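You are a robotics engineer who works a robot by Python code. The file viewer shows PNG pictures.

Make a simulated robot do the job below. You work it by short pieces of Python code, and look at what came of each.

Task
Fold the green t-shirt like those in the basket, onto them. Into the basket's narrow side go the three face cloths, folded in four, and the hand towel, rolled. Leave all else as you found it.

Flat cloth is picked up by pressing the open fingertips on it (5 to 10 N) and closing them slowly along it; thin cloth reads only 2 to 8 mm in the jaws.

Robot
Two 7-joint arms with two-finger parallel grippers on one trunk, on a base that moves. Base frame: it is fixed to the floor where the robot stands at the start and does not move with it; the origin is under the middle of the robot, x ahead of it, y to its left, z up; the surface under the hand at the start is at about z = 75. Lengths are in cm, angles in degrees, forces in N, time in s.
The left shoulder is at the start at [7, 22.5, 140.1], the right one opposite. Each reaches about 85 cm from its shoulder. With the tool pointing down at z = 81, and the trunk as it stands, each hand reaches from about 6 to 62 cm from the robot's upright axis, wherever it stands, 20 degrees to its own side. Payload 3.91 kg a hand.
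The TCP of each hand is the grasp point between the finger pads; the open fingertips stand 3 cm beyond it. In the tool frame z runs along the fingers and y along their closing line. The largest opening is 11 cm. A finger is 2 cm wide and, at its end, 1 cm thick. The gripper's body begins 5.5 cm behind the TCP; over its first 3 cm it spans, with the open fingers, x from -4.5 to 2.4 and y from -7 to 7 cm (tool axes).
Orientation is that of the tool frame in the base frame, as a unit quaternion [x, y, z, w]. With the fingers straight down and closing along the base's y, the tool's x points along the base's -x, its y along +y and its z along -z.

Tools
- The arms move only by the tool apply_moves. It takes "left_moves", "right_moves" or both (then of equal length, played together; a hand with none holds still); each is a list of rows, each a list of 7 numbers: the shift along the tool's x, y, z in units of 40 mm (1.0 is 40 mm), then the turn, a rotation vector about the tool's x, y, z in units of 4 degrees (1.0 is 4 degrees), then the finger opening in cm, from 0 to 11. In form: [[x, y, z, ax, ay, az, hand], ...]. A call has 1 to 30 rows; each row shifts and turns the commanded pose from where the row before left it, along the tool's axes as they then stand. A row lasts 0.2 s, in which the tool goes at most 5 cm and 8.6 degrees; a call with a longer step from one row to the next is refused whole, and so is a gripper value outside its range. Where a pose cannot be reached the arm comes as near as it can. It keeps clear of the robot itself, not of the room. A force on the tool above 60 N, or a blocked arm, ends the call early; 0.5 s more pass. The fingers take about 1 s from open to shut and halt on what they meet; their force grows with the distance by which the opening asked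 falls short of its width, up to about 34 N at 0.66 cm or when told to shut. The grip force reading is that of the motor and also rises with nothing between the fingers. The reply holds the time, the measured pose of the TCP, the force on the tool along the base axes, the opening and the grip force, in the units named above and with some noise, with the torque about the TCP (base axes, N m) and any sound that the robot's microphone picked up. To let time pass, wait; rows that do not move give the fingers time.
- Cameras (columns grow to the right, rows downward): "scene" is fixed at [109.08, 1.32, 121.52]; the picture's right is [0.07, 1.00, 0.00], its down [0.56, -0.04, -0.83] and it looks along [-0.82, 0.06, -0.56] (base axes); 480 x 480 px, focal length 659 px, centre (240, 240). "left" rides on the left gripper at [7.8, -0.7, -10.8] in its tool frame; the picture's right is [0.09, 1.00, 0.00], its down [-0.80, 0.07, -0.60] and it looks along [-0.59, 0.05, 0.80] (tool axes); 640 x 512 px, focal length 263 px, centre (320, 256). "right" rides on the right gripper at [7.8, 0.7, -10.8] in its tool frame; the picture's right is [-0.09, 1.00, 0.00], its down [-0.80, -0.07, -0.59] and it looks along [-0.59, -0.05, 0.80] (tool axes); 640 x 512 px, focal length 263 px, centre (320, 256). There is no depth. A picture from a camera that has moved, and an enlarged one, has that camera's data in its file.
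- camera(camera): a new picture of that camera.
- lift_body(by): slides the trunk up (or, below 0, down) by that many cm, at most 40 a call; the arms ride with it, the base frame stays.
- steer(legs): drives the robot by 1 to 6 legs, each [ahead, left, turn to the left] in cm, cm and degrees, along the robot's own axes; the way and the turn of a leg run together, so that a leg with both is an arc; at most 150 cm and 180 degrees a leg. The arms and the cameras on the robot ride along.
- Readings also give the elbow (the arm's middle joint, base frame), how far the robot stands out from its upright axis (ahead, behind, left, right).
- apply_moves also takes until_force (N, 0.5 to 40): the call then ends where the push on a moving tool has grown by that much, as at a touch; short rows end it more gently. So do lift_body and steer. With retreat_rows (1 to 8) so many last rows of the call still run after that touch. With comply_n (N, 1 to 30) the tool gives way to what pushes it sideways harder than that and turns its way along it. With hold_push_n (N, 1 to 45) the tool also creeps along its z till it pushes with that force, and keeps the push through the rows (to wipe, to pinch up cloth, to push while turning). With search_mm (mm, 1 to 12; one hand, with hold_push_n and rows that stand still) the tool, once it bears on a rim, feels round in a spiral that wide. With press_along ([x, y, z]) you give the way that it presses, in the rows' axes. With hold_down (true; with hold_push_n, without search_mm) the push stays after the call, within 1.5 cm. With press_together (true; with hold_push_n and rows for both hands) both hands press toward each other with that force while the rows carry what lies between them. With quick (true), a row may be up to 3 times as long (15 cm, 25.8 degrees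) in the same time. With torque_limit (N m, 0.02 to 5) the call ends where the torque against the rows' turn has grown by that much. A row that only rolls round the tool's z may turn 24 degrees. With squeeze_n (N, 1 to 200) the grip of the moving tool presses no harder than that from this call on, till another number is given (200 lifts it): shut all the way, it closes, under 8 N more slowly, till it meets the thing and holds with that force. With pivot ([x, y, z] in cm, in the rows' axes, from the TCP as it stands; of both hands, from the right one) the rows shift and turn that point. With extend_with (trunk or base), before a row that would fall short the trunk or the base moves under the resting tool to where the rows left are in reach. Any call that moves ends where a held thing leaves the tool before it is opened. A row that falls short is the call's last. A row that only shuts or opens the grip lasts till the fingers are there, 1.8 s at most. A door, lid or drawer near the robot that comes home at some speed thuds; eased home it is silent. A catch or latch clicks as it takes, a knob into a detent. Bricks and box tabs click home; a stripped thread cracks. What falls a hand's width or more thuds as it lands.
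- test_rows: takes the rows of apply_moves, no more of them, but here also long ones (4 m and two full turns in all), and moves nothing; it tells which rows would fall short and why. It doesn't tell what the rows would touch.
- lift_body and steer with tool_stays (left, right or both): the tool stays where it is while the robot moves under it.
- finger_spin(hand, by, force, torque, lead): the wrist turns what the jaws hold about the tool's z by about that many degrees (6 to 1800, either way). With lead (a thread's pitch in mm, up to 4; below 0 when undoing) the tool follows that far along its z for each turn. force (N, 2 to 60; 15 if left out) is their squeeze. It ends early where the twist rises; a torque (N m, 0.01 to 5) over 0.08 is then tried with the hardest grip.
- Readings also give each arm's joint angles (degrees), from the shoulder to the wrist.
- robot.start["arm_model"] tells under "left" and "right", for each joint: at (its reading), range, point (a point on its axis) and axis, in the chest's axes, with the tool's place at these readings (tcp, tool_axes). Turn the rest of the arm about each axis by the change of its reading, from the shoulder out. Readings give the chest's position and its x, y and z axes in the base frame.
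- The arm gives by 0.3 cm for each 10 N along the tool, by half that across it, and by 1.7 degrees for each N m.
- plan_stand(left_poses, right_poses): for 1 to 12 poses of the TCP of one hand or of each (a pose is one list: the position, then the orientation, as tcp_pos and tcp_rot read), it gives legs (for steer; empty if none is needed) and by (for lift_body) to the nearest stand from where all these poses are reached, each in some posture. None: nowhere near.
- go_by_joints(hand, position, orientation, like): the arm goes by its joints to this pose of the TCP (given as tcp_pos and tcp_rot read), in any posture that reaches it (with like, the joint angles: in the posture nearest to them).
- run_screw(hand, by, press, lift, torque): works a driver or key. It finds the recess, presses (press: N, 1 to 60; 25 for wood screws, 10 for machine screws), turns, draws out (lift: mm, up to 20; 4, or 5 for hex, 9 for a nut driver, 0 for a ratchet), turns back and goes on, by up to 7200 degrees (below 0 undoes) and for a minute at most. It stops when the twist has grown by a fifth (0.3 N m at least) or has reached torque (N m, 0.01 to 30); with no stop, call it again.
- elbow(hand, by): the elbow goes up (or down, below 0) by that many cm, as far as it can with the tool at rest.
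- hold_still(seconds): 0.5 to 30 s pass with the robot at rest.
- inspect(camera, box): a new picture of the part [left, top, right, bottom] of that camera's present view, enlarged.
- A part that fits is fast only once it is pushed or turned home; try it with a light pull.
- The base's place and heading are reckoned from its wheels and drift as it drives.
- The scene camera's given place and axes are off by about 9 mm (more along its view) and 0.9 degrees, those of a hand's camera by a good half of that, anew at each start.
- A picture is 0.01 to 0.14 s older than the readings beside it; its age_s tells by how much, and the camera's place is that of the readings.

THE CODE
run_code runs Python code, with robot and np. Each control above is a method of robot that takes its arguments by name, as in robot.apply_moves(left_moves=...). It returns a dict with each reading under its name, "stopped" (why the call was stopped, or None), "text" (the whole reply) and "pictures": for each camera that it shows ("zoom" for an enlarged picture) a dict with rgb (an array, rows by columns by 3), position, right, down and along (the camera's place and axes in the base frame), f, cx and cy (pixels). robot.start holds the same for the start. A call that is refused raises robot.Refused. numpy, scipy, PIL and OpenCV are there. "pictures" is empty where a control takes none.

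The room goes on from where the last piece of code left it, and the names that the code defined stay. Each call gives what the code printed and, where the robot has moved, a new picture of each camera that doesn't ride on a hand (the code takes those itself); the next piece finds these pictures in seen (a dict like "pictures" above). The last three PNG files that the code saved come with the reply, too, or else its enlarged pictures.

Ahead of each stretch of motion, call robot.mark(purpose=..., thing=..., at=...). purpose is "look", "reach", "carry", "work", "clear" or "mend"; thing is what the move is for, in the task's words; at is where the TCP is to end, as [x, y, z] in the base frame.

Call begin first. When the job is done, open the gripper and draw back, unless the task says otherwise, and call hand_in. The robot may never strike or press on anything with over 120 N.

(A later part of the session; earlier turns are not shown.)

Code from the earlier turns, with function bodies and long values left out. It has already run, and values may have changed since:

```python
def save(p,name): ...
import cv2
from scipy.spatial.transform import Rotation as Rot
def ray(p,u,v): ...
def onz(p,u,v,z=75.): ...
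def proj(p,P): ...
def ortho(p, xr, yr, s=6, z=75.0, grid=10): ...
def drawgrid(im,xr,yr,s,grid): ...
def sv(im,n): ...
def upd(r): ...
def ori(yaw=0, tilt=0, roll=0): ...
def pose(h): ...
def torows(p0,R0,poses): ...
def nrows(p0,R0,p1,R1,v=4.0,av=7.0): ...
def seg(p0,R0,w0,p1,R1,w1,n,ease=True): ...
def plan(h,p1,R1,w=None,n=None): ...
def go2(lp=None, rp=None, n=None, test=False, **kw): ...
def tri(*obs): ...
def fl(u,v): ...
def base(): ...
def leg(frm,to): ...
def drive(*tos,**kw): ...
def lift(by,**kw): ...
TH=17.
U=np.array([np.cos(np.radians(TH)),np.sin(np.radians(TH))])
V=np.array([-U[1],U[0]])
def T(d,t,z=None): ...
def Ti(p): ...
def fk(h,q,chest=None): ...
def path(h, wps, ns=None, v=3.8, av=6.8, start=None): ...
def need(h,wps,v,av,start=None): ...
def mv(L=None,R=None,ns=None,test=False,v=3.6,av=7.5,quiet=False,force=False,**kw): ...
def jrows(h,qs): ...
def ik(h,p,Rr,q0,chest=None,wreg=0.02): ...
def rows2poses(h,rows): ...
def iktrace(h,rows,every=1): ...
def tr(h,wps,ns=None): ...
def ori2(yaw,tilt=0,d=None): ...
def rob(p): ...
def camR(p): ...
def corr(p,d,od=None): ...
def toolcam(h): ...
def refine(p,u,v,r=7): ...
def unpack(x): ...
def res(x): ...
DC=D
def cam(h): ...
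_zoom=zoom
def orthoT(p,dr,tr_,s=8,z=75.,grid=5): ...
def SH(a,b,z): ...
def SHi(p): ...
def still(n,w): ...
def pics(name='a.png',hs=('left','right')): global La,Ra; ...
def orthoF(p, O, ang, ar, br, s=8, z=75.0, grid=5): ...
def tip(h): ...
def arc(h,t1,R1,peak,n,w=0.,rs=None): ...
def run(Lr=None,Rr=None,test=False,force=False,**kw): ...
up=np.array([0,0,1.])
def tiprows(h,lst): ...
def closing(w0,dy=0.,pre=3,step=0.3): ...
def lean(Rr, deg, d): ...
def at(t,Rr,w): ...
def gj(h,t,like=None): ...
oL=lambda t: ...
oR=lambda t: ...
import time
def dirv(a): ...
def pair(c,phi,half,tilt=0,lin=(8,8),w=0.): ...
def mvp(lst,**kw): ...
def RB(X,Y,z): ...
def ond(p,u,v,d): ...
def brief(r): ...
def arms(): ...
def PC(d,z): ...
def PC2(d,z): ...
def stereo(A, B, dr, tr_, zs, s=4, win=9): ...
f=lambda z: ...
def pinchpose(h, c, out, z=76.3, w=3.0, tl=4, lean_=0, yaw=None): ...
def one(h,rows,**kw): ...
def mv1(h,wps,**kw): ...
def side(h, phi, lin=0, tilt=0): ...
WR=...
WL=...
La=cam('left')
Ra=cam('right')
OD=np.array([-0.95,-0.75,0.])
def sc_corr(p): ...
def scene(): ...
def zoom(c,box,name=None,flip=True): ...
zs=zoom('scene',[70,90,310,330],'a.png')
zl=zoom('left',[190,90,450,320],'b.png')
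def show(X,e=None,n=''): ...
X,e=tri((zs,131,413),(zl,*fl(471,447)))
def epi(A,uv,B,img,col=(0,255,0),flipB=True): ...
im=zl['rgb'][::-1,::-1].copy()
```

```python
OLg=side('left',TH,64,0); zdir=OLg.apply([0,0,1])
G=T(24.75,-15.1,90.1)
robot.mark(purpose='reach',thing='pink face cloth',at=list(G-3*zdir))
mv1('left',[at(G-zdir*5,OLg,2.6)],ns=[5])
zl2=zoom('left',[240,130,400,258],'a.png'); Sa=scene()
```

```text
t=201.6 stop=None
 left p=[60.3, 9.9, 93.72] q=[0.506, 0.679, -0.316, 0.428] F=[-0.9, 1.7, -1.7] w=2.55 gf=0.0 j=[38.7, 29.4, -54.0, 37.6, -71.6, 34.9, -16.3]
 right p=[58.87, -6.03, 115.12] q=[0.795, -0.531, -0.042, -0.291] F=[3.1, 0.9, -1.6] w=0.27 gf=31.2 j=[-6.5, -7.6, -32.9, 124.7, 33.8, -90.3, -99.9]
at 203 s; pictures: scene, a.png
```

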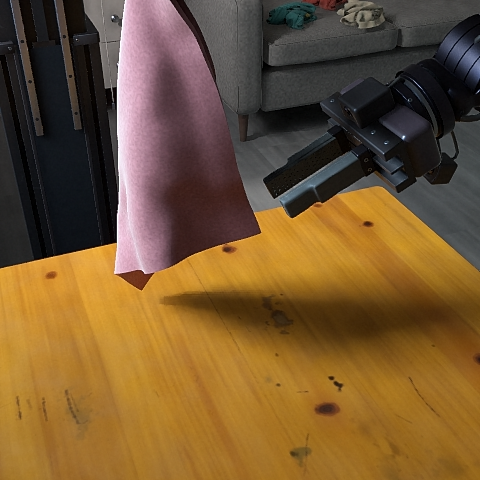

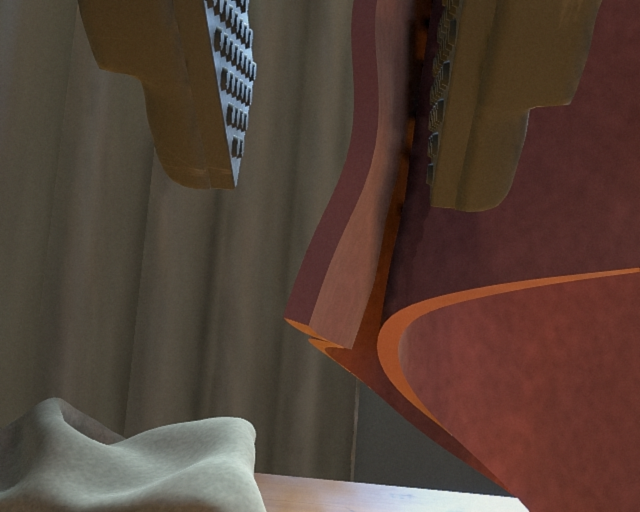

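```python
def pinkcorner(S,box,fn):
    im=S['rgb'].astype(int); m=(im[...,0]>im[...,1]+15)&(im[...,2]>im[...,1]-12)&(im[...,0]<im[...,2]+70)
    m[:box[1]]=0;m[box[3]:]=0;m[:,:box[0]]=0;m[:,box[2]:]=0
    m=cv2.morphologyEx(m.astype('u1'),cv2.MORPH_OPEN,np.ones((2,2),'u1')); v,u=np.nonzero(m); i=np.argmax(fn(u,v)); return u[i],v[i]
upd(robot.hold_still(seconds=3))
for i in range(6):
    S=scene(); print(pinkcorner(S,(150,215,290,270),lambda u,v:u+.3*v)); time.sleep(.15)
zl2=zoom('left',[240,130,400,258],'a.png'); zs=zoom('scene',[190,150,310,270],'b.png')
```

```text
(np.int64(258), np.int64(233))
(np.int64(258), np.int64(233))
(np.int64(258), np.int64(233))
(np.int64(258), np.int64(233))
(np.int64(258), np.int64(233))
(np.int64(258), np.int64(233))
at 207 s; pictures: scene, a.png, b.png
```

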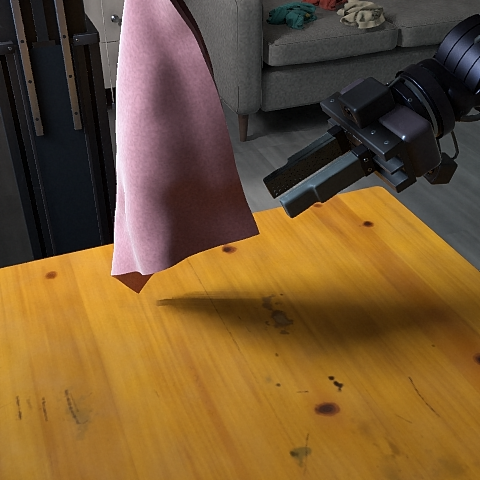

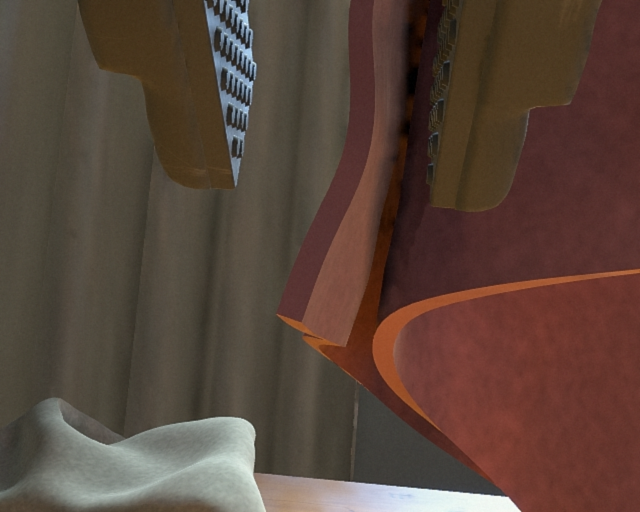

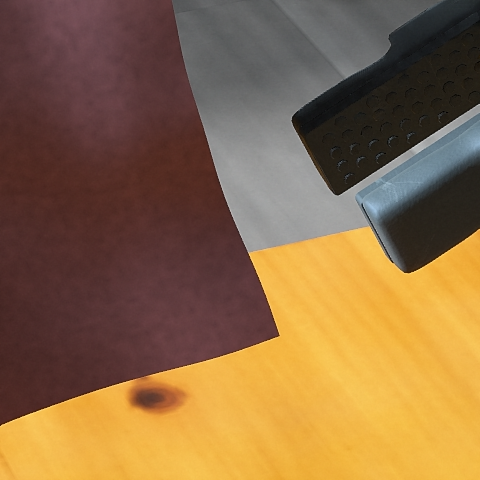

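```python
p,Rr=pose('left')
for x in(-.9,.9):
    for y in(-1.28,1.28): print(x,y,proj(zs,p+Rr.apply([x,y,3]))[0])
X,e=tri((zs,279,336),(zl2,*fl(278,315))); show(X,e,'B'); print(Rr.inv().apply(X-p))
X2,e=tri((zs,238,226),(zl2,*fl(343,150))); show(X2,e,'edge')
```

```text
-0.9 -1.28 [322.14 139.18]
-0.9 1.28 [370.13 196.44]
0.9 -1.28 [352.61 196.83]
0.9 1.28 [400.69 254.94]
B d,t,z= [ 25.5 -13.   89.7] [2.0, 2.8]
[1.48 0.75 6.09]
edge d,t,z= [ 24.7 -13.7  92.3] [2.1, 2.7]
at 207 s; pictures: none, as the robot has not moved
```

```python
r=one('left',[[0,0,2.2/4,0,0,0,2.6],[0,0,1.9/4,0,0,0,2.6],[0,0,1.1/4,0,0,0,2.6],[0,0,0,0,0,0,2.6],[0,0,0,0,0,0,0],[0,0,0,0,0,0,0]],squeeze_n=30)
zl2=zoom('left',[240,130,400,258],'a.png')
```

```text
t=210.0 stop=None
 left p=[61.55, 5.47, 91.41] q=[0.505, 0.68, -0.317, 0.427] F=[0.1, 2.1, -1.3] w=0.28 gf=33.9 j=[38.6, 23.2, -55.8, 33.6, -67.1, 33.9, -15.4]
 right p=[58.91, -6.04, 115.11] q=[0.795, -0.531, -0.042, -0.291] F=[3.2, 1.2, -0.8] w=0.27 gf=31.1 j=[-6.5, -7.6, -33.0, 124.7, 33.8, -90.3, -99.9]
at 210 s; pictures: scene, a.png
```

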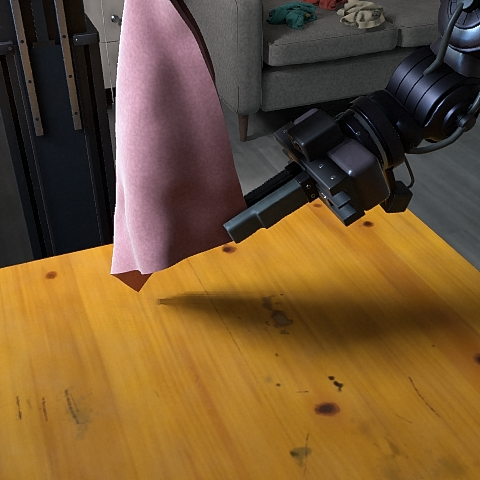

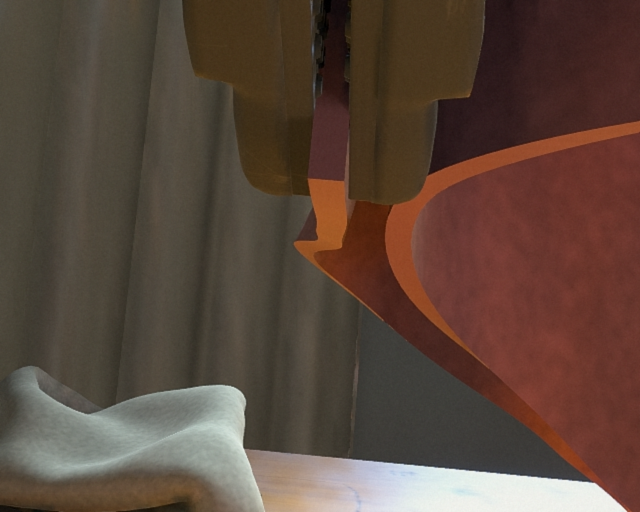

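```python
zoom('right',[250,120,390,232],'a.png'); zoom('scene',[90,0,250,160],'b.png');
```

```text
at 211 s; pictures: a.png, b.png
```

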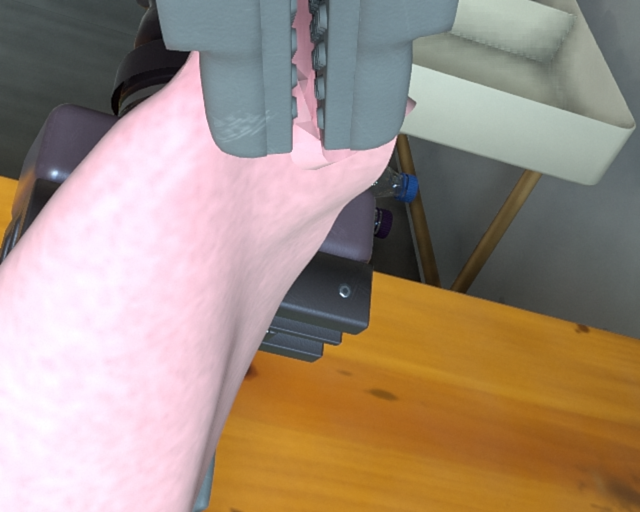

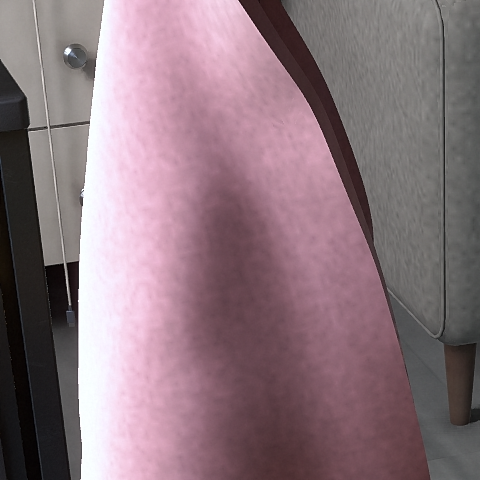

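```python
tl_,tr_=tip('left'),tip('right'); print(np.linalg.norm(tl_-tr_))
robot.mark(purpose='work',thing='pink face cloth',at=list(T(24,-8,108)))
WL=[];WR=[]
for s in(.33,.66,1):
    ang=np.radians(70.5*(1-s)); c=np.array([22.3+1.7*s,-18.5-1.5*s,101.3+4*s]); half=12+.15*s; dd=2.45*(1-s)
    WL.append(at(T(c[0]+dd,c[1]+half*np.cos(ang)*(1-.2*(1-s)),c[2]-half*np.sin(ang)),side('left',TH,64*(1-s)+4*s,20*s),0))
    WR.append(at(T(c[0]-dd,c[1]-half*np.cos(ang)*(1-.2*(1-s)),c[2]+half*np.sin(ang)),side('right',TH,25-21*s,25-5*s),0))
if mv(WL,WR,test=True,av=6): mv(WL,WR,av=6)
upd(robot.hold_still(seconds=1.0)); arms(); pics()
```

```text
23.85988820291976
[4, 4, 4] every row is in reach
t=214.0 stop=None
 left p=[58.4, 9.74, 108.16] q=[0.591, 0.787, 0.119, 0.13] F=[0.8, 0.2, -0.1] w=0.28 gf=33.7 j=[41.9, 45.1, -52.9, 111.9, -83.0, -43.5, 46.9]
 right p=[65.69, -13.78, 108.06] q=[0.795, -0.579, 0.075, -0.164] F=[1.4, 1.2, 0.7] w=0.27 gf=31.2 j=[3.5, 8.8, -33.0, 113.8, 34.7, -92.8, -91.0]
left [[-0.0, 19.0, 128], [18.0, -3.0, 132], [16.0, -6.0, 126], [18.0, -7.0, 121]] tip [23.91 -7.96] 105.3
right [[-13.0, -50.0, 114], [9.0, -34.0, 123], [16.0, -34.0, 126], [18.0, -33.0, 121]] tip [ 24.04 -32.13] 105.3
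at 216 s; pictures: scene, a.png
```

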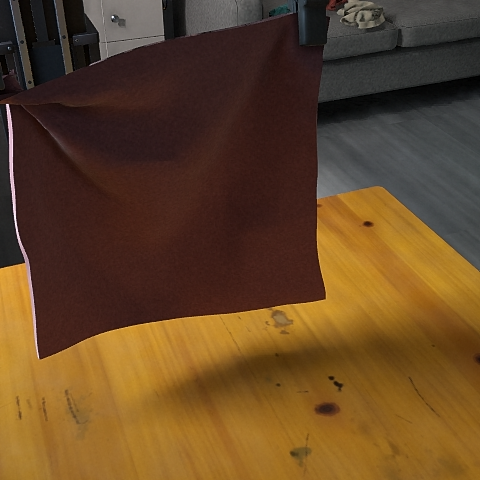

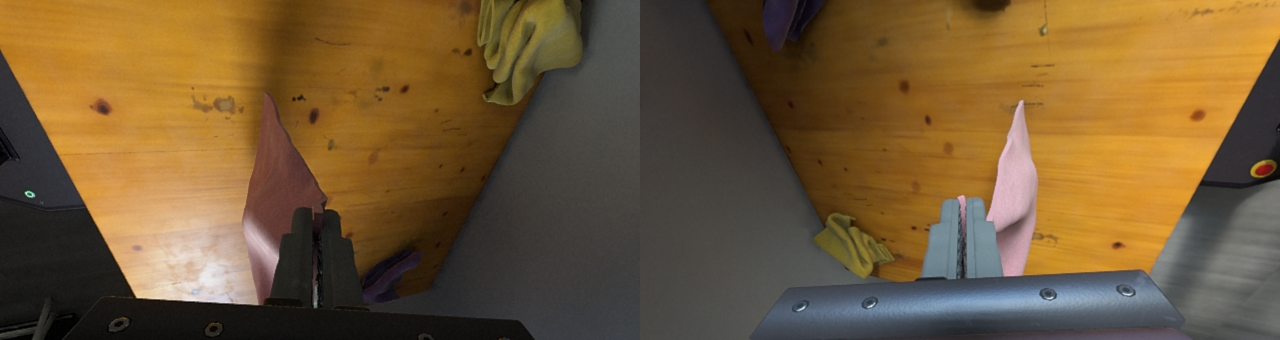

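```python
Sa=scene()
for a,b,c in(((326,299),(266,92),La),((39,359),(382,100),Ra)):
    X,e=tri((Sa,*a),(c,*b)); show(X,e)
def pr2(d,z,tilt,tc=-20.,half=12.3,lin=(4,4),w=0.,phi=None): return pair(T(d,tc,z),TH if phi is None else phi,half,tilt,lin,w)
W=[pr2(31,104,22),pr2(36,101.3,22),pr2(34,98.8,20),pr2(29,95.8,15),pr2(24,91.7,10),pr2(20,87.5,5)]
if mvp(W,test=True,ns=[3,3,2,3,3,3]): mvp(W,ns=[3,3,2,3,3,3])
arms(); pics(); Sa=scene(); sv(orthoT(Sa,(5,45),(-40,0),14,75.3),'b.png')
```

```text
d,t,z= [26.  -5.9 80.7] [1.9, 1.7]
 d,t,z= [ 25.1 -33.1  81.4] [1.8, 1.4]
[3, 3, 2, 3, 3, 3] every row is in reach
t=220.8 stop=None
 left p=[55.32, 9.1, 90.52] q=[0.594, 0.802, 0.016, 0.057] F=[-0.8, -0.5, 1.3] w=0.28 gf=33.8 j=[35.7, 38.6, -66.7, 85.9, -60.6, -37.1, 26.1]
 right p=[62.5, -14.8, 90.54] q=[0.804, -0.592, -0.001, -0.054] F=[2.7, 2.2, 0.4] w=0.27 gf=31.5 j=[-3.4, -6.4, -19.1, 87.4, 27.8, -79.0, -99.6]
left [[-1.0, 16.0, 125], [19.0, -2.0, 115], [18.0, -6.0, 110], [18.0, -7.0, 104]] tip [20.04 -7.69] 87.5
right [[-16.0, -42.0, 114], [10.0, -33.0, 110], [18.0, -34.0, 110], [18.0, -33.0, 104]] tip [ 19.9  -32.23] 87.6
at 221 s; pictures: scene, a.png, b.png
```

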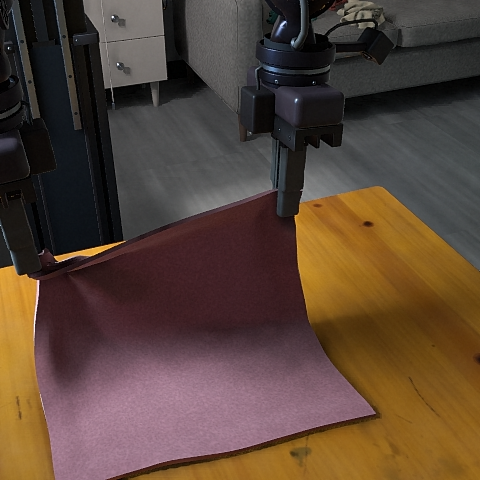

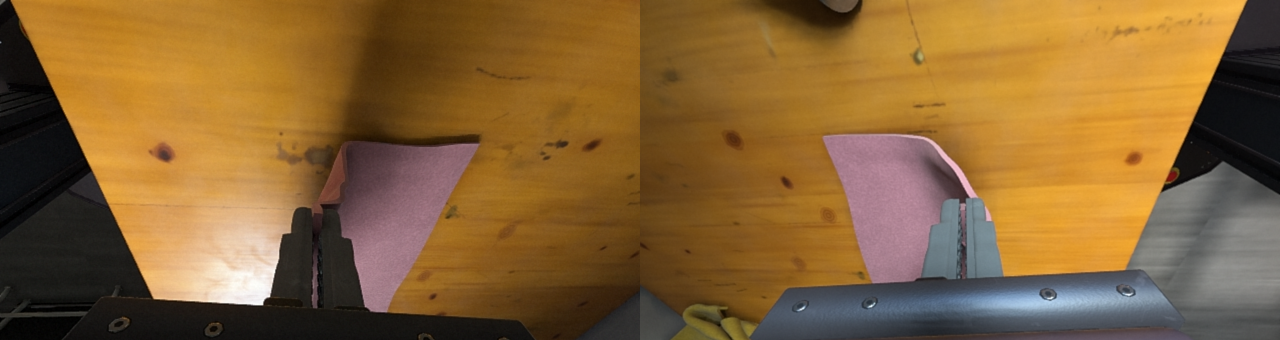

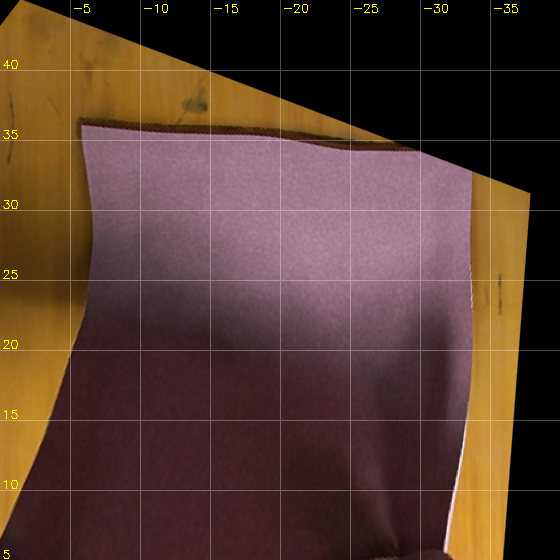

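```python
cl=onz(La,479,143,75.3); cr=onz(Ra,183,137,75.3); show(cl);show(cr)
lift(-15,tool_stays='both')
drive([*(base()[:2]+U*9),TH]); arms(); pics()
Sa=scene(); sv(np.hstack([orthoT(La,(12,45),(-22,2),16,75.3),orthoT(Ra,(12,45),(-42,-18),16,75.3)]),'b.png')
```

```text
d,t,z= [36.8 -6.1 75.3] None
 d,t,z= [ 34.7 -33.8  75.3] None
t=223.4 stop=None
 left p=[55.33, 9.11, 90.57] q=[0.594, 0.802, 0.016, 0.057] F=[-0.1, -1.7, -0.3] w=0.28 gf=34.4 j=[54.8, 45.8, -69.7, 106.4, -83.6, -26.8, 53.5]
 right p=[62.54, -14.86, 90.6] q=[0.804, -0.592, -0.001, -0.054] F=[1.7, 0.3, 0.7] w=0.27 gf=30.9 j=[4.3, 6.4, -30.9, 109.2, 32.5, -105.6, -90.5]
 chest [19.13, -18.73, 129.07] [30.9, 29.3, 116.8] [36.4, -39.5, 99.4]
t=225.5 stop=None
 left p=[63.9, 12.06, 90.54] q=[0.591, 0.805, 0.017, 0.055] F=[-1.5, 1.4, -1.3] w=0.28 gf=33.7 j=[54.8, 45.5, -69.8, 106.2, -83.8, -26.9, 53.5]
 right p=[71.25, -11.8, 90.57] q=[0.806, -0.589, -0.001, -0.054] F=[1.8, 0.9, -0.2] w=0.27 gf=30.9 j=[4.2, 6.4, -30.9, 109.2, 32.5, -105.5, -90.4]
 base [27.58, -16.34, 17.4] out [50.0, 26.0, 50.0, 31.0]
left [[11.0, 19.0, 117], [29.0, -3.0, 116], [27.0, -6.0, 110], [27.0, -6.0, 104]] tip [29.11 -7.35] 87.6
right [[-3.0, -48.0, 99], [20.0, -33.0, 107], [27.0, -33.0, 110], [27.0, -33.0, 104]] tip [ 29.14 -31.92] 87.6
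at 226 s; pictures: scene, a.png, b.png
```

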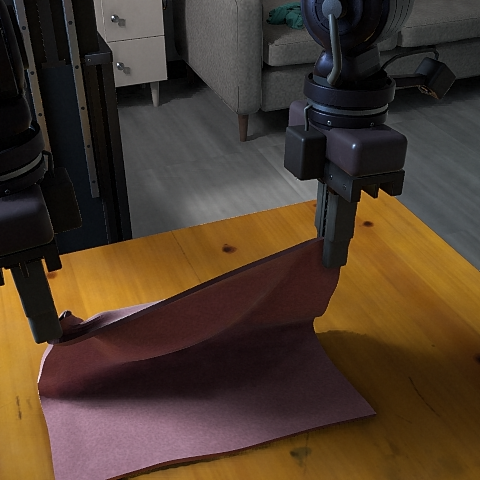

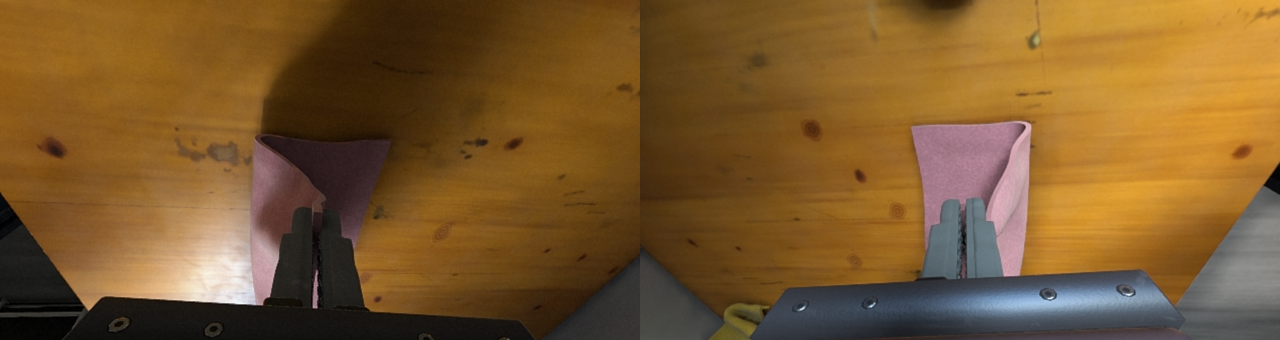

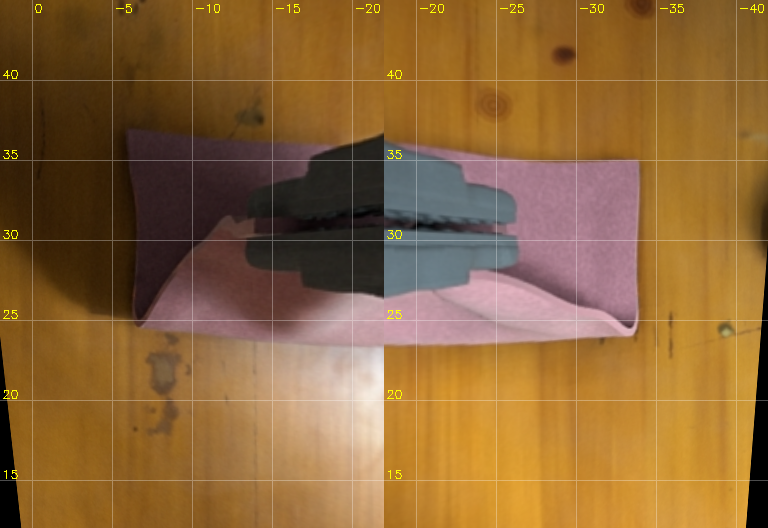

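```python
pr=[(.15,85.5,0),(.45,83,-8),(.75,80,-16),(.93,77.8,-22),(1,76.5,-25)]
tl_,tr_=Ti(tip('left')),Ti(tip('right'))
eL=np.array([34.6,-7.5]); eR=np.array([33.3,-32.3])
WL=[at(T(*(tl_+(eL-tl_)*s),z),side('left',TH-2*s,4,t),0) for s,z,t in pr]; WR=[at(T(*(tr_+(eR-tr_)*s),z),side('right',TH-2*s,4,t),0) for s,z,t in pr]
if mv(WL,WR,test=True,ns=[2]*5): mv(WL,WR,ns=[2]*5)
arms(); zl=zoom('left',[200,120,420,296]); zr=zoom('right',[220,110,440,286]); sv(np.hstack([zl['rgb'],zr['rgb']]),'a.png')
```

```text
[2, 2, 2, 2, 2] every row is in reach
t=228.8 stop=None
 left p=[71.01, 13.91, 79.06] q=[0.589, 0.778, -0.191, -0.106] F=[-2.8, -2.3, 0.8] w=0.28 gf=33.9 j=[71.2, -1.9, -137.4, 24.7, -70.4, 47.7, 30.7]
 right p=[76.9, -10.58, 79.23] q=[0.769, -0.6, -0.16, 0.151] F=[2.6, -1.6, 2.0] w=0.27 gf=30.9 j=[27.1, -10.4, -10.6, 53.3, 25.9, -106.1, -98.2]
left [[21.0, -3.0, 118], [43.0, -11.0, 102], [44.0, -6.0, 96], [42.0, -7.0, 91]] tip [34.9  -7.61] 76.3
right [[8.0, -40.0, 104], [35.0, -33.0, 98], [42.0, -34.0, 97], [40.0, -34.0, 92]] tip [ 33.39 -32.34] 76.5
at 229 s; pictures: scene, a.png
```

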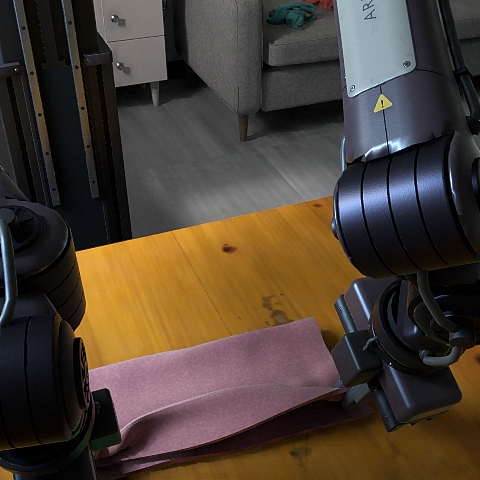

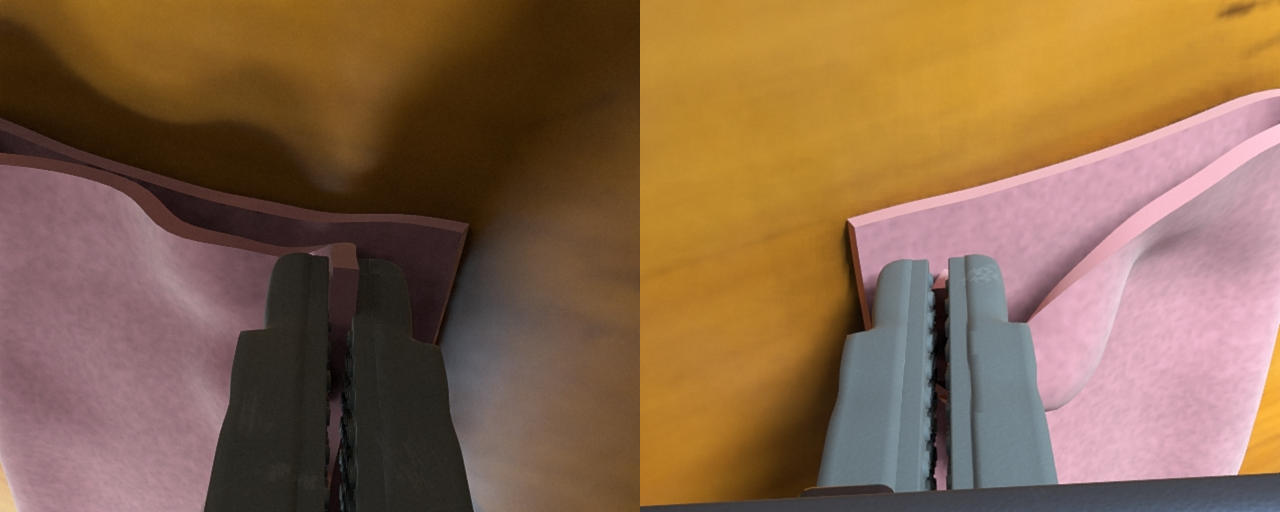

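```python
robot.mark(purpose='clear',thing='pink face cloth',at=list(T(34,-36,90)))
prof=[(0,.5,.1,0,-24),(0.3,.6,.6,2.4,-22),(0.3,.6,.6,2.4,-20),(1.6,.8,.8,2.4,-15),(2.8,1.2,1.5,2.4,-10),(3.3,2,4,2.4,-5),(2,3,8,3,0)]
tl_,tr_=tip('left'),tip('right'); U3=np.array([*U,0]);V3=np.array([*V,0])
a=tiprows('left',[(tl_+U3*d+V3*l*.6+up*z,side('left',TH-2,4,t),w) for d,l,z,w,t in prof]); b_=tiprows('right',[(tr_+U3*d-V3*l*1.4+up*z,side('right',TH-2,4,t),w) for d,l,z,w,t in prof])
run(a,b_); pics(); Sa=scene(); sv(orthoT(Sa,(15,42),(-40,0),16,75.6),'b.png')
```

```text
t=231.9 stop=None
 left p=[70.9, 15.94, 87.38] q=[0.608, 0.793, -0.023, 0.029] F=[-2.0, 0.1, 0.9] w=2.98 gf=0.1 j=[83.9, 35.3, -110.2, 83.7, -62.8, 0.4, 46.6]
 right p=[78.64, -14.3, 87.49] q=[0.793, -0.608, -0.024, -0.022] F=[1.7, -0.5, 0.3] w=2.95 gf=0.0 j=[11.4, -0.6, -17.1, 92.6, 27.8, -103.5, -98.0]
at 232 s; pictures: scene, a.png, b.png
```

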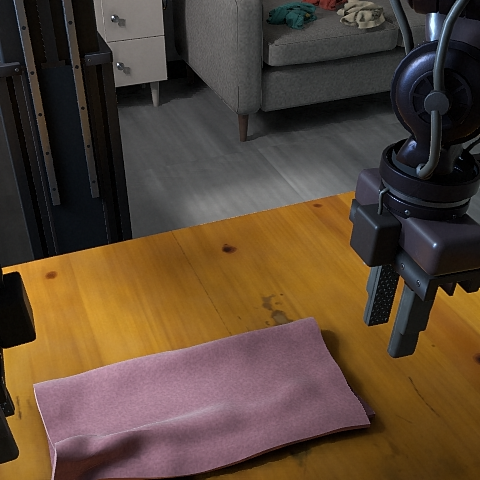

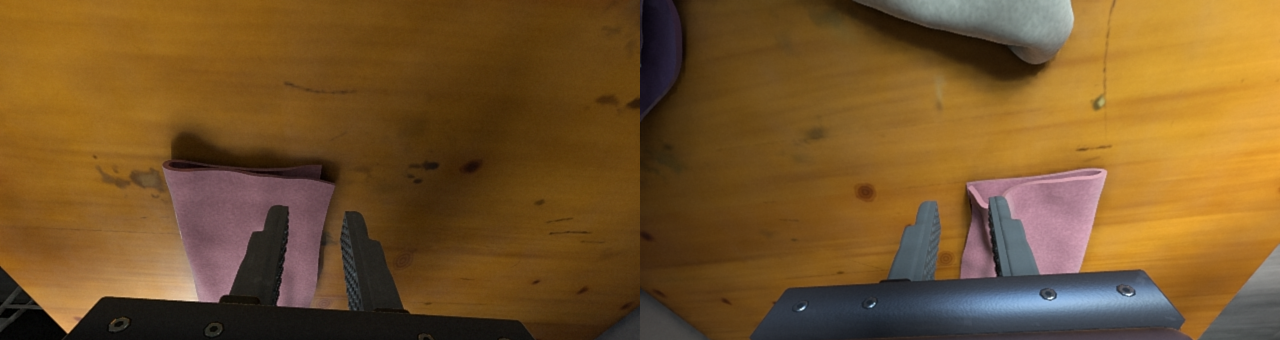

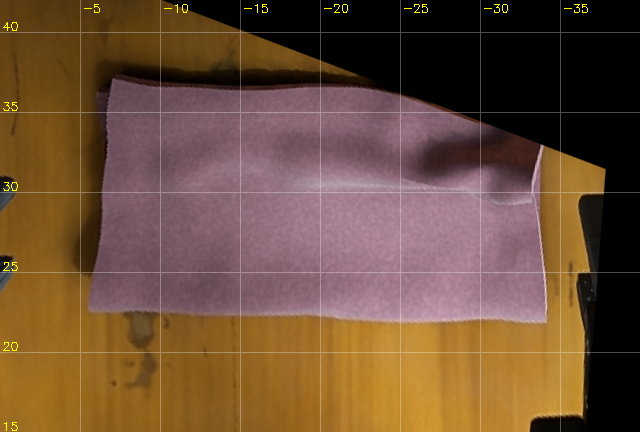

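```python
zl=zoom('left',[150,130,370,306]); zr=zoom('right',[300,140,480,284]); sv(np.hstack([zl['rgb'],zr['rgb']]),'a.png')
sv(np.hstack([orthoT(La,(18,42),(-22,-2),24,75.6),orthoT(Ra,(18,42),(-38,-18),24,75.6)]),'b.png')
zoom('scene',[20,370,180,480],'c.png');
```

```text
at 232 s; pictures: a.png, b.png, c.png
```

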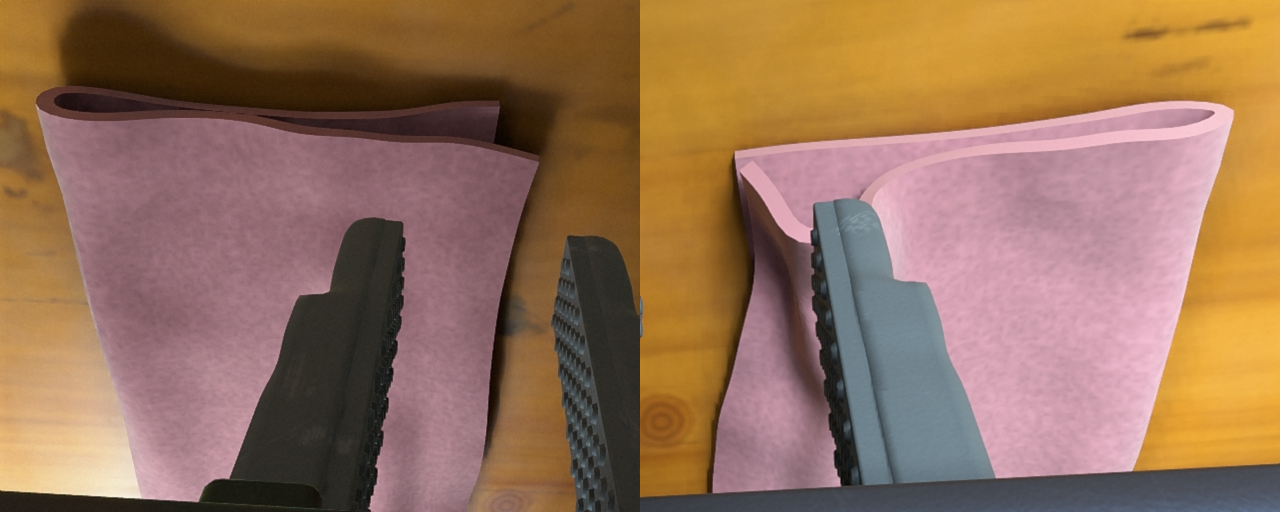

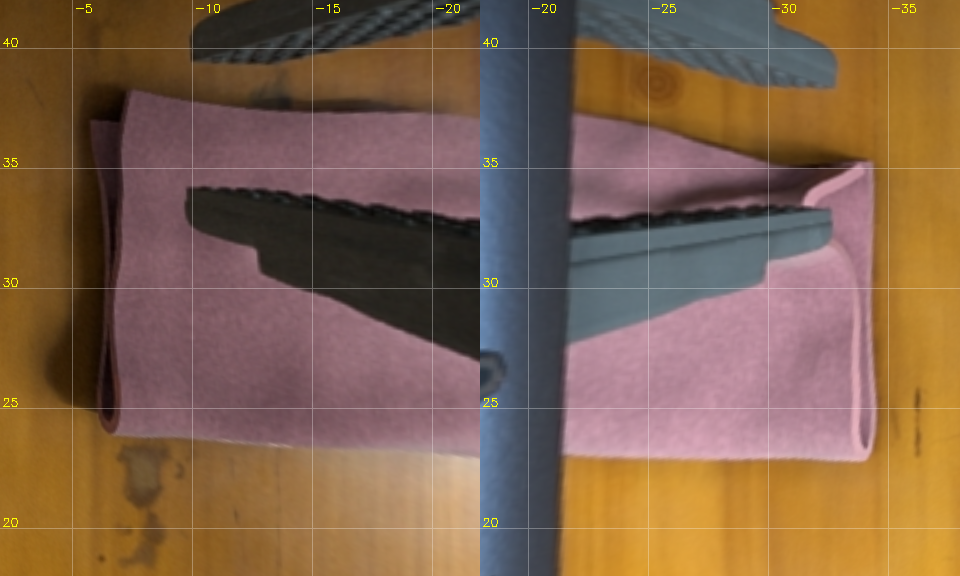

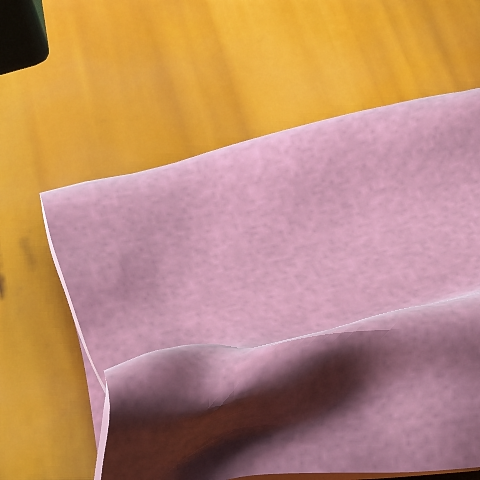

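```python
robot.mark(purpose='reach',thing='pink face cloth',at=list(T(29.8,-20.2,78.6)))
Pm=at(T(29.8,-20.2,76.6),ori(14.5,0),7)
WL=[at(T(33,-13,85),ori(-30,5),6),at(T(29.8,-20.2,82),ori(14.5,0),7),Pm]
WR=[at(T(33,-42,89),side('right',TH-15,0,15),5),at(T(30,-47,91),side('right',TH-30,0,22),6),at(T(29,-48,92),side('right',TH-35,0,25),6)]
if mv(WL,WR,test=True):
    mv(WL,WR); r=one('left',still(7,7.),hold_push_n=7); arms(); pics()
```

```text
[6, 6, 2] every row is in reach
t=235.9 stop=None
 left p=[68.73, -0.17, 79.65] q=[-0.126, 0.992, 0.002, 0.0] F=[-0.5, -0.5, -0.6] w=7.01 gf=0.1 j=[64.8, 14.3, -98.9, 75.0, -68.8, -19.9, 146.3]
 right p=[74.89, -26.58, 94.69] q=[-0.573, 0.791, -0.171, 0.126] F=[-0.2, 1.7, 1.0] w=5.96 gf=0.0 j=[0.5, 37.6, -34.4, 125.9, 43.9, -99.4, -55.6]
t=237.5 stop=None
 left p=[68.76, -0.16, 78.69] q=[-0.126, 0.992, 0.002, 0.001] F=[-2.6, 1.3, 5.7] w=7.01 gf=0.0 j=[64.0, 13.7, -99.3, 73.3, -67.5, -20.0, 144.9]
 right p=[74.83, -26.58, 94.71] q=[-0.574, 0.791, -0.171, 0.126] F=[-0.2, 1.7, 1.1] w=5.96 gf=0.0 j=[0.5, 37.5, -34.4, 125.9, 43.9, -99.4, -55.6]
left [[19.0, 4.0, 116], [32.0, -19.0, 105], [30.0, -20.0, 98], [30.0, -20.0, 92]] tip [ 29.92 -20.25] 75.7
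right [[-5.0, -63.0, 105], [15.0, -43.0, 108], [21.0, -43.0, 112], [23.0, -44.0, 107]] tip [ 29.01 -48.  ] 92.0
at 238 s; pictures: scene, a.png
```

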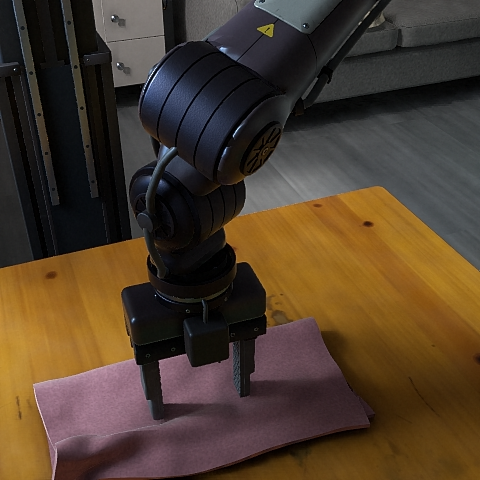

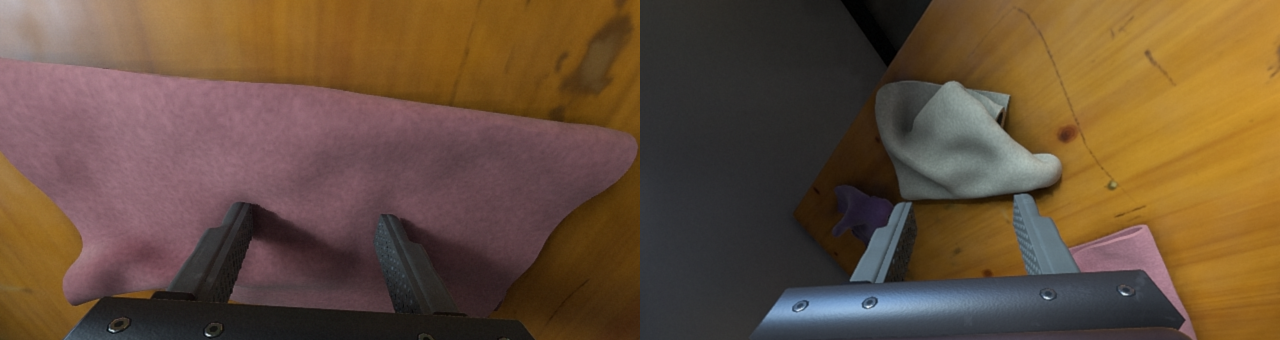

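```python
Rg1=Ra; Zg1=zoom('right',[220,60,440,236])
robot.mark(purpose='work',thing='pink face cloth',at=list(T(29.8,-20.2,95)))
r=one('left',closing(7.,0,pre=1,step=.35),hold_push_n=8,squeeze_n=30); pics(hs=('left',))
```

```text
t=245.9 stop=None
 left p=[68.82, -0.23, 78.66] q=[-0.125, 0.992, -0.002, 0.004] F=[0.1, 0.5, 8.0] w=1.15 gf=25.6 j=[63.7, 14.1, -98.9, 73.7, -67.0, -20.3, 144.5]
 right p=[74.86, -26.58, 94.72] q=[-0.574, 0.791, -0.171, 0.126] F=[-0.2, 1.7, 1.1] w=5.96 gf=0.0 j=[0.5, 37.5, -34.4, 125.9, 43.9, -99.4, -55.6]
at 246 s; pictures: scene, a.png
```

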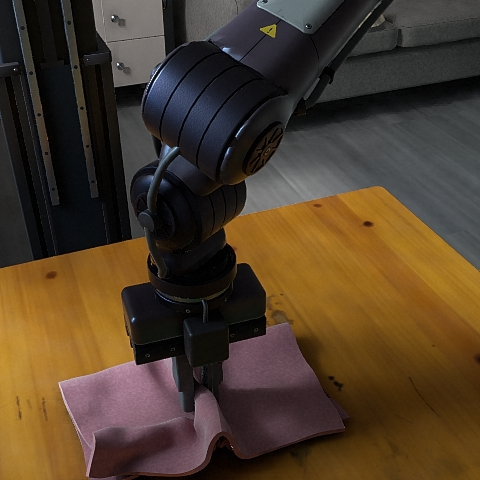

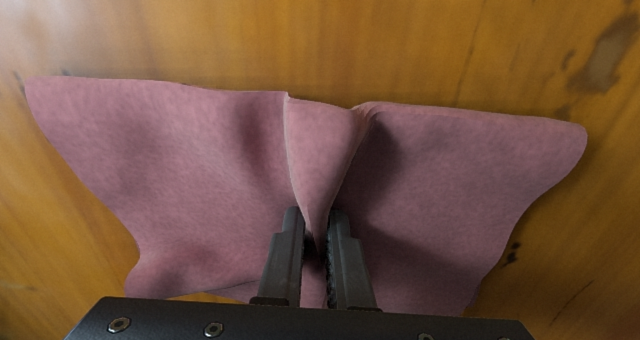

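```python
lift(14); pics(); zoom('scene',[90,130,330,400],'b.png');
```

```text
t=248.2 stop=None
 left p=[68.76, -0.14, 92.25] q=[-0.125, 0.992, -0.001, 0.002] F=[-1.6, -1.5, -0.9] w=1.11 gf=23.5 j=[63.5, 14.0, -99.5, 73.2, -66.6, -20.2, 144.4]
 right p=[74.93, -26.6, 108.62] q=[-0.574, 0.791, -0.171, 0.125] F=[0.1, 1.4, 1.1] w=5.96 gf=0.1 j=[1.3, 38.2, -35.7, 125.7, 46.2, -99.5, -56.8]
 chest [28.01, -16.18, 143.11] [51.1, 20.2, 129.6] [48.1, -51.8, 118.91]
at 249 s; pictures: scene, a.png, b.png
```

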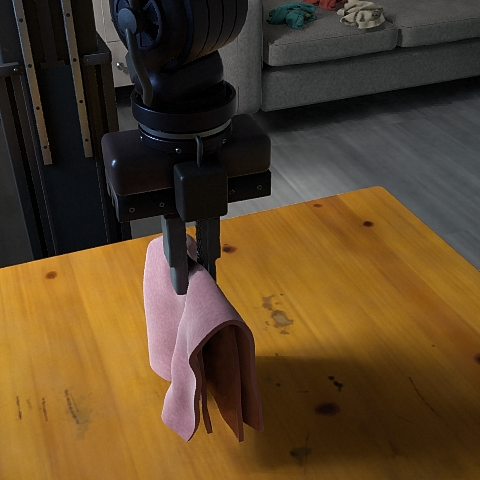

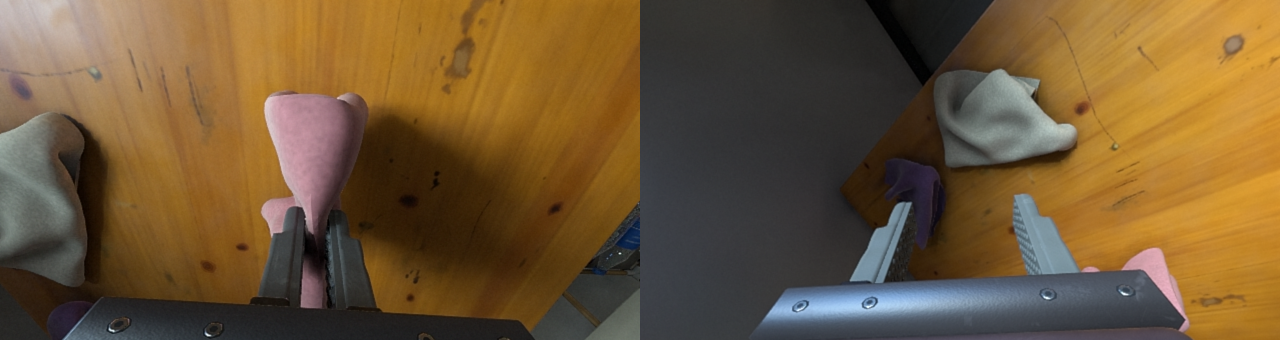

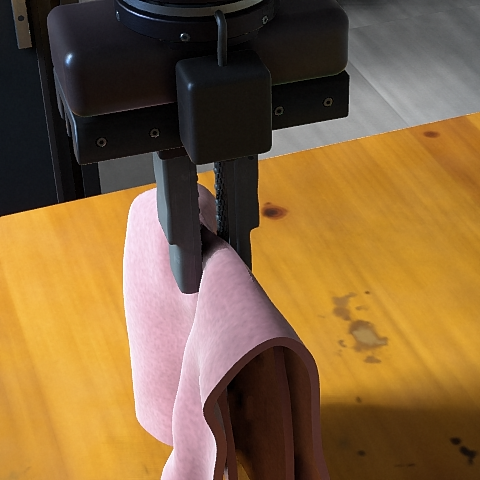

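```python
Rg2=Ra
robot.mark(purpose='carry',thing='pink face cloth',at=list(T(64,63,68)))
drive([*T(-23,0),TH],[*T(-22,36),TH],[*T(11,46),TH]); arms()
WL=[at(T(58,57,88),ori2(-30,10),0),at(T(62,62,86),side('left',TH,0,20),0)]
if mv1('left',WL,test=True): mv1('left',WL)
arms(); La=cam('left'); sv(La['rgb'],'a.png'); sv(orthoT(La,(38,82),(45,80),14,69.5),'b.png')
```

```text
t=256.2 stop=None
 left p=[72.73, 72.4, 92.27] q=[-0.116, 0.993, 0.0, 0.0] F=[-2.2, -0.5, -0.2] w=1.11 gf=23.7 j=[63.6, 13.7, -99.4, 73.0, -66.9, -20.1, 144.5]
 right p=[78.4, 45.84, 108.67] q=[-0.566, 0.797, -0.172, 0.124] F=[0.1, 2.4, -0.4] w=5.96 gf=0.0 j=[1.3, 38.2, -35.6, 125.8, 46.1, -99.6, -56.7]
 base [31.38, 57.29, 16.0] out [53.0, 26.0, 35.0, 48.0]
left [[45.0, 73.0, 130], [57.0, 49.0, 119], [55.0, 48.0, 111], [55.0, 48.0, 106]] tip [54.92 47.97] 89.3
right [[19.0, 5.0, 119], [39.0, 25.0, 122], [46.0, 25.0, 126], [48.0, 24.0, 121]] tip [53.58 20.19] 105.9
[6, 6] every row is in reach
t=259.7 stop=None
 left p=[74.37, 87.72, 88.88] q=[0.585, 0.792, 0.139, 0.103] F=[-1.9, -0.2, -0.4] w=0.95 gf=34.0 j=[73.0, 30.6, -124.9, 82.9, -32.1, -25.6, 50.1]
 right p=[78.29, 45.88, 108.71] q=[-0.566, 0.797, -0.173, 0.124] F=[-0.5, 1.5, -1.0] w=5.96 gf=0.2 j=[1.3, 38.2, -35.7, 125.7, 46.1, -99.5, -56.8]
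left [[43.0, 81.0, 134], [54.0, 64.0, 114], [54.0, 62.0, 107], [56.0, 62.0, 102]] tip [61.99 62.14] 86.1
right [[19.0, 5.0, 119], [39.0, 25.0, 122], [46.0, 26.0, 126], [48.0, 24.0, 121]] tip [53.49 20.25] 106.0
at 260 s; pictures: scene, a.png, b.png
```

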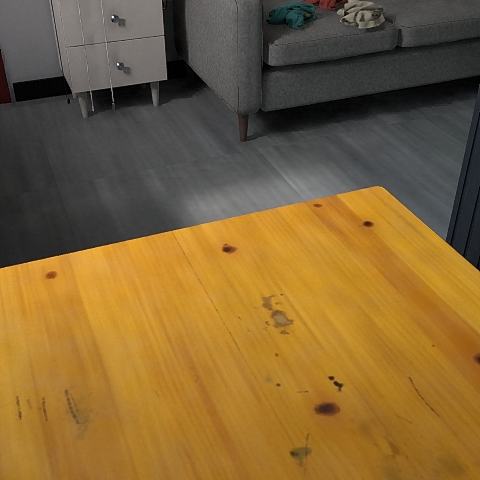

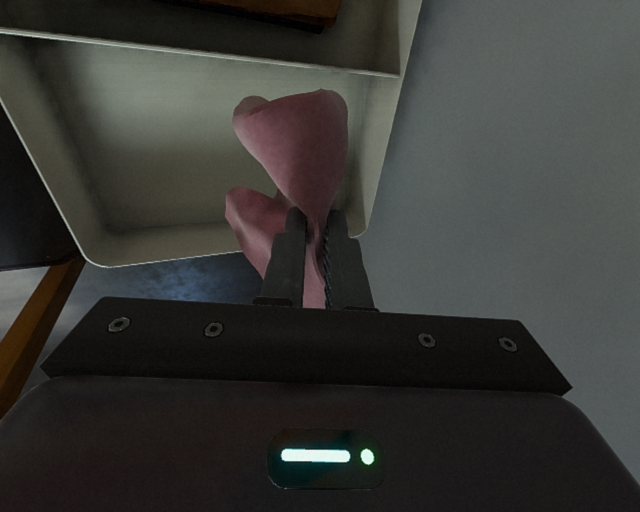

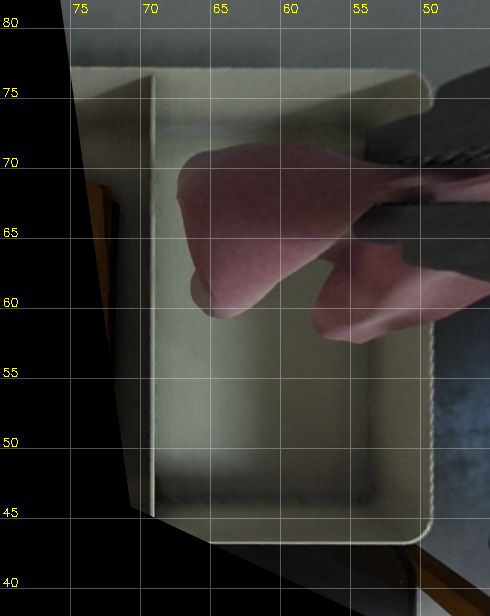

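```python
lift(-9)
def BL(d,z,tilt,w=0,t=61.6): return at(T(d,t,z),side('left',TH,0,tilt),w)
W=[BL(71.3,77.2,30),BL(72,74.2,32),BL(69.5,72.5,35),BL(66.5,70,38),BL(64,67.4,40),BL(62.8,65.6,40)]
if mv1('left',W,test=True,ns=[4,2,2,2,2,2]): mv1('left',W,ns=[4,2,2,2,2,2])
arms(); La=cam('left'); sv(La['rgb'],'a.png'); sv(orthoT(La,(45,82),(45,75),14,64),'b.png')
```

```text
t=264.5 stop=None
 left p=[74.35, 87.63, 79.96] q=[0.584, 0.793, 0.139, 0.103] F=[-0.5, 1.3, -1.2] w=0.95 gf=34.0 j=[72.9, 30.7, -124.6, 83.0, -32.3, -25.7, 50.1]
 right p=[78.31, 45.9, 99.77] q=[-0.566, 0.797, -0.173, 0.124] F=[1.5, 2.2, 1.7] w=5.96 gf=0.0 j=[1.4, 38.1, -35.7, 125.7, 46.0, -99.6, -56.7]
 chest [31.52, 57.25, 134.17] [51.9, 101.0, 125.3] [51.1, 21.2, 109.9]
[4, 2, 2, 2, 2, 2] every row is in reach
t=268.2 stop=None
 left p=[74.45, 87.17, 67.86] q=[0.561, 0.752, 0.278, 0.205] F=[0.1, 1.6, 1.1] w=0.92 gf=33.3 j=[47.3, 20.1, -126.3, 55.7, 7.3, -35.6, 30.1]
 right p=[78.33, 45.9, 99.71] q=[-0.566, 0.797, -0.173, 0.124] F=[1.8, 1.1, 1.5] w=5.96 gf=0.1 j=[1.5, 38.0, -35.6, 125.6, 46.0, -99.6, -56.8]
left [[38.0, 76.0, 114], [46.0, 65.0, 89], [48.0, 62.0, 82], [52.0, 62.0, 78]] tip [62.83 61.59] 65.6
right [[19.0, 5.0, 110], [39.0, 25.0, 113], [46.0, 26.0, 117], [48.0, 24.0, 112]] tip [53.54 20.26] 97.0
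at 268 s; pictures: scene, a.png, b.png
```

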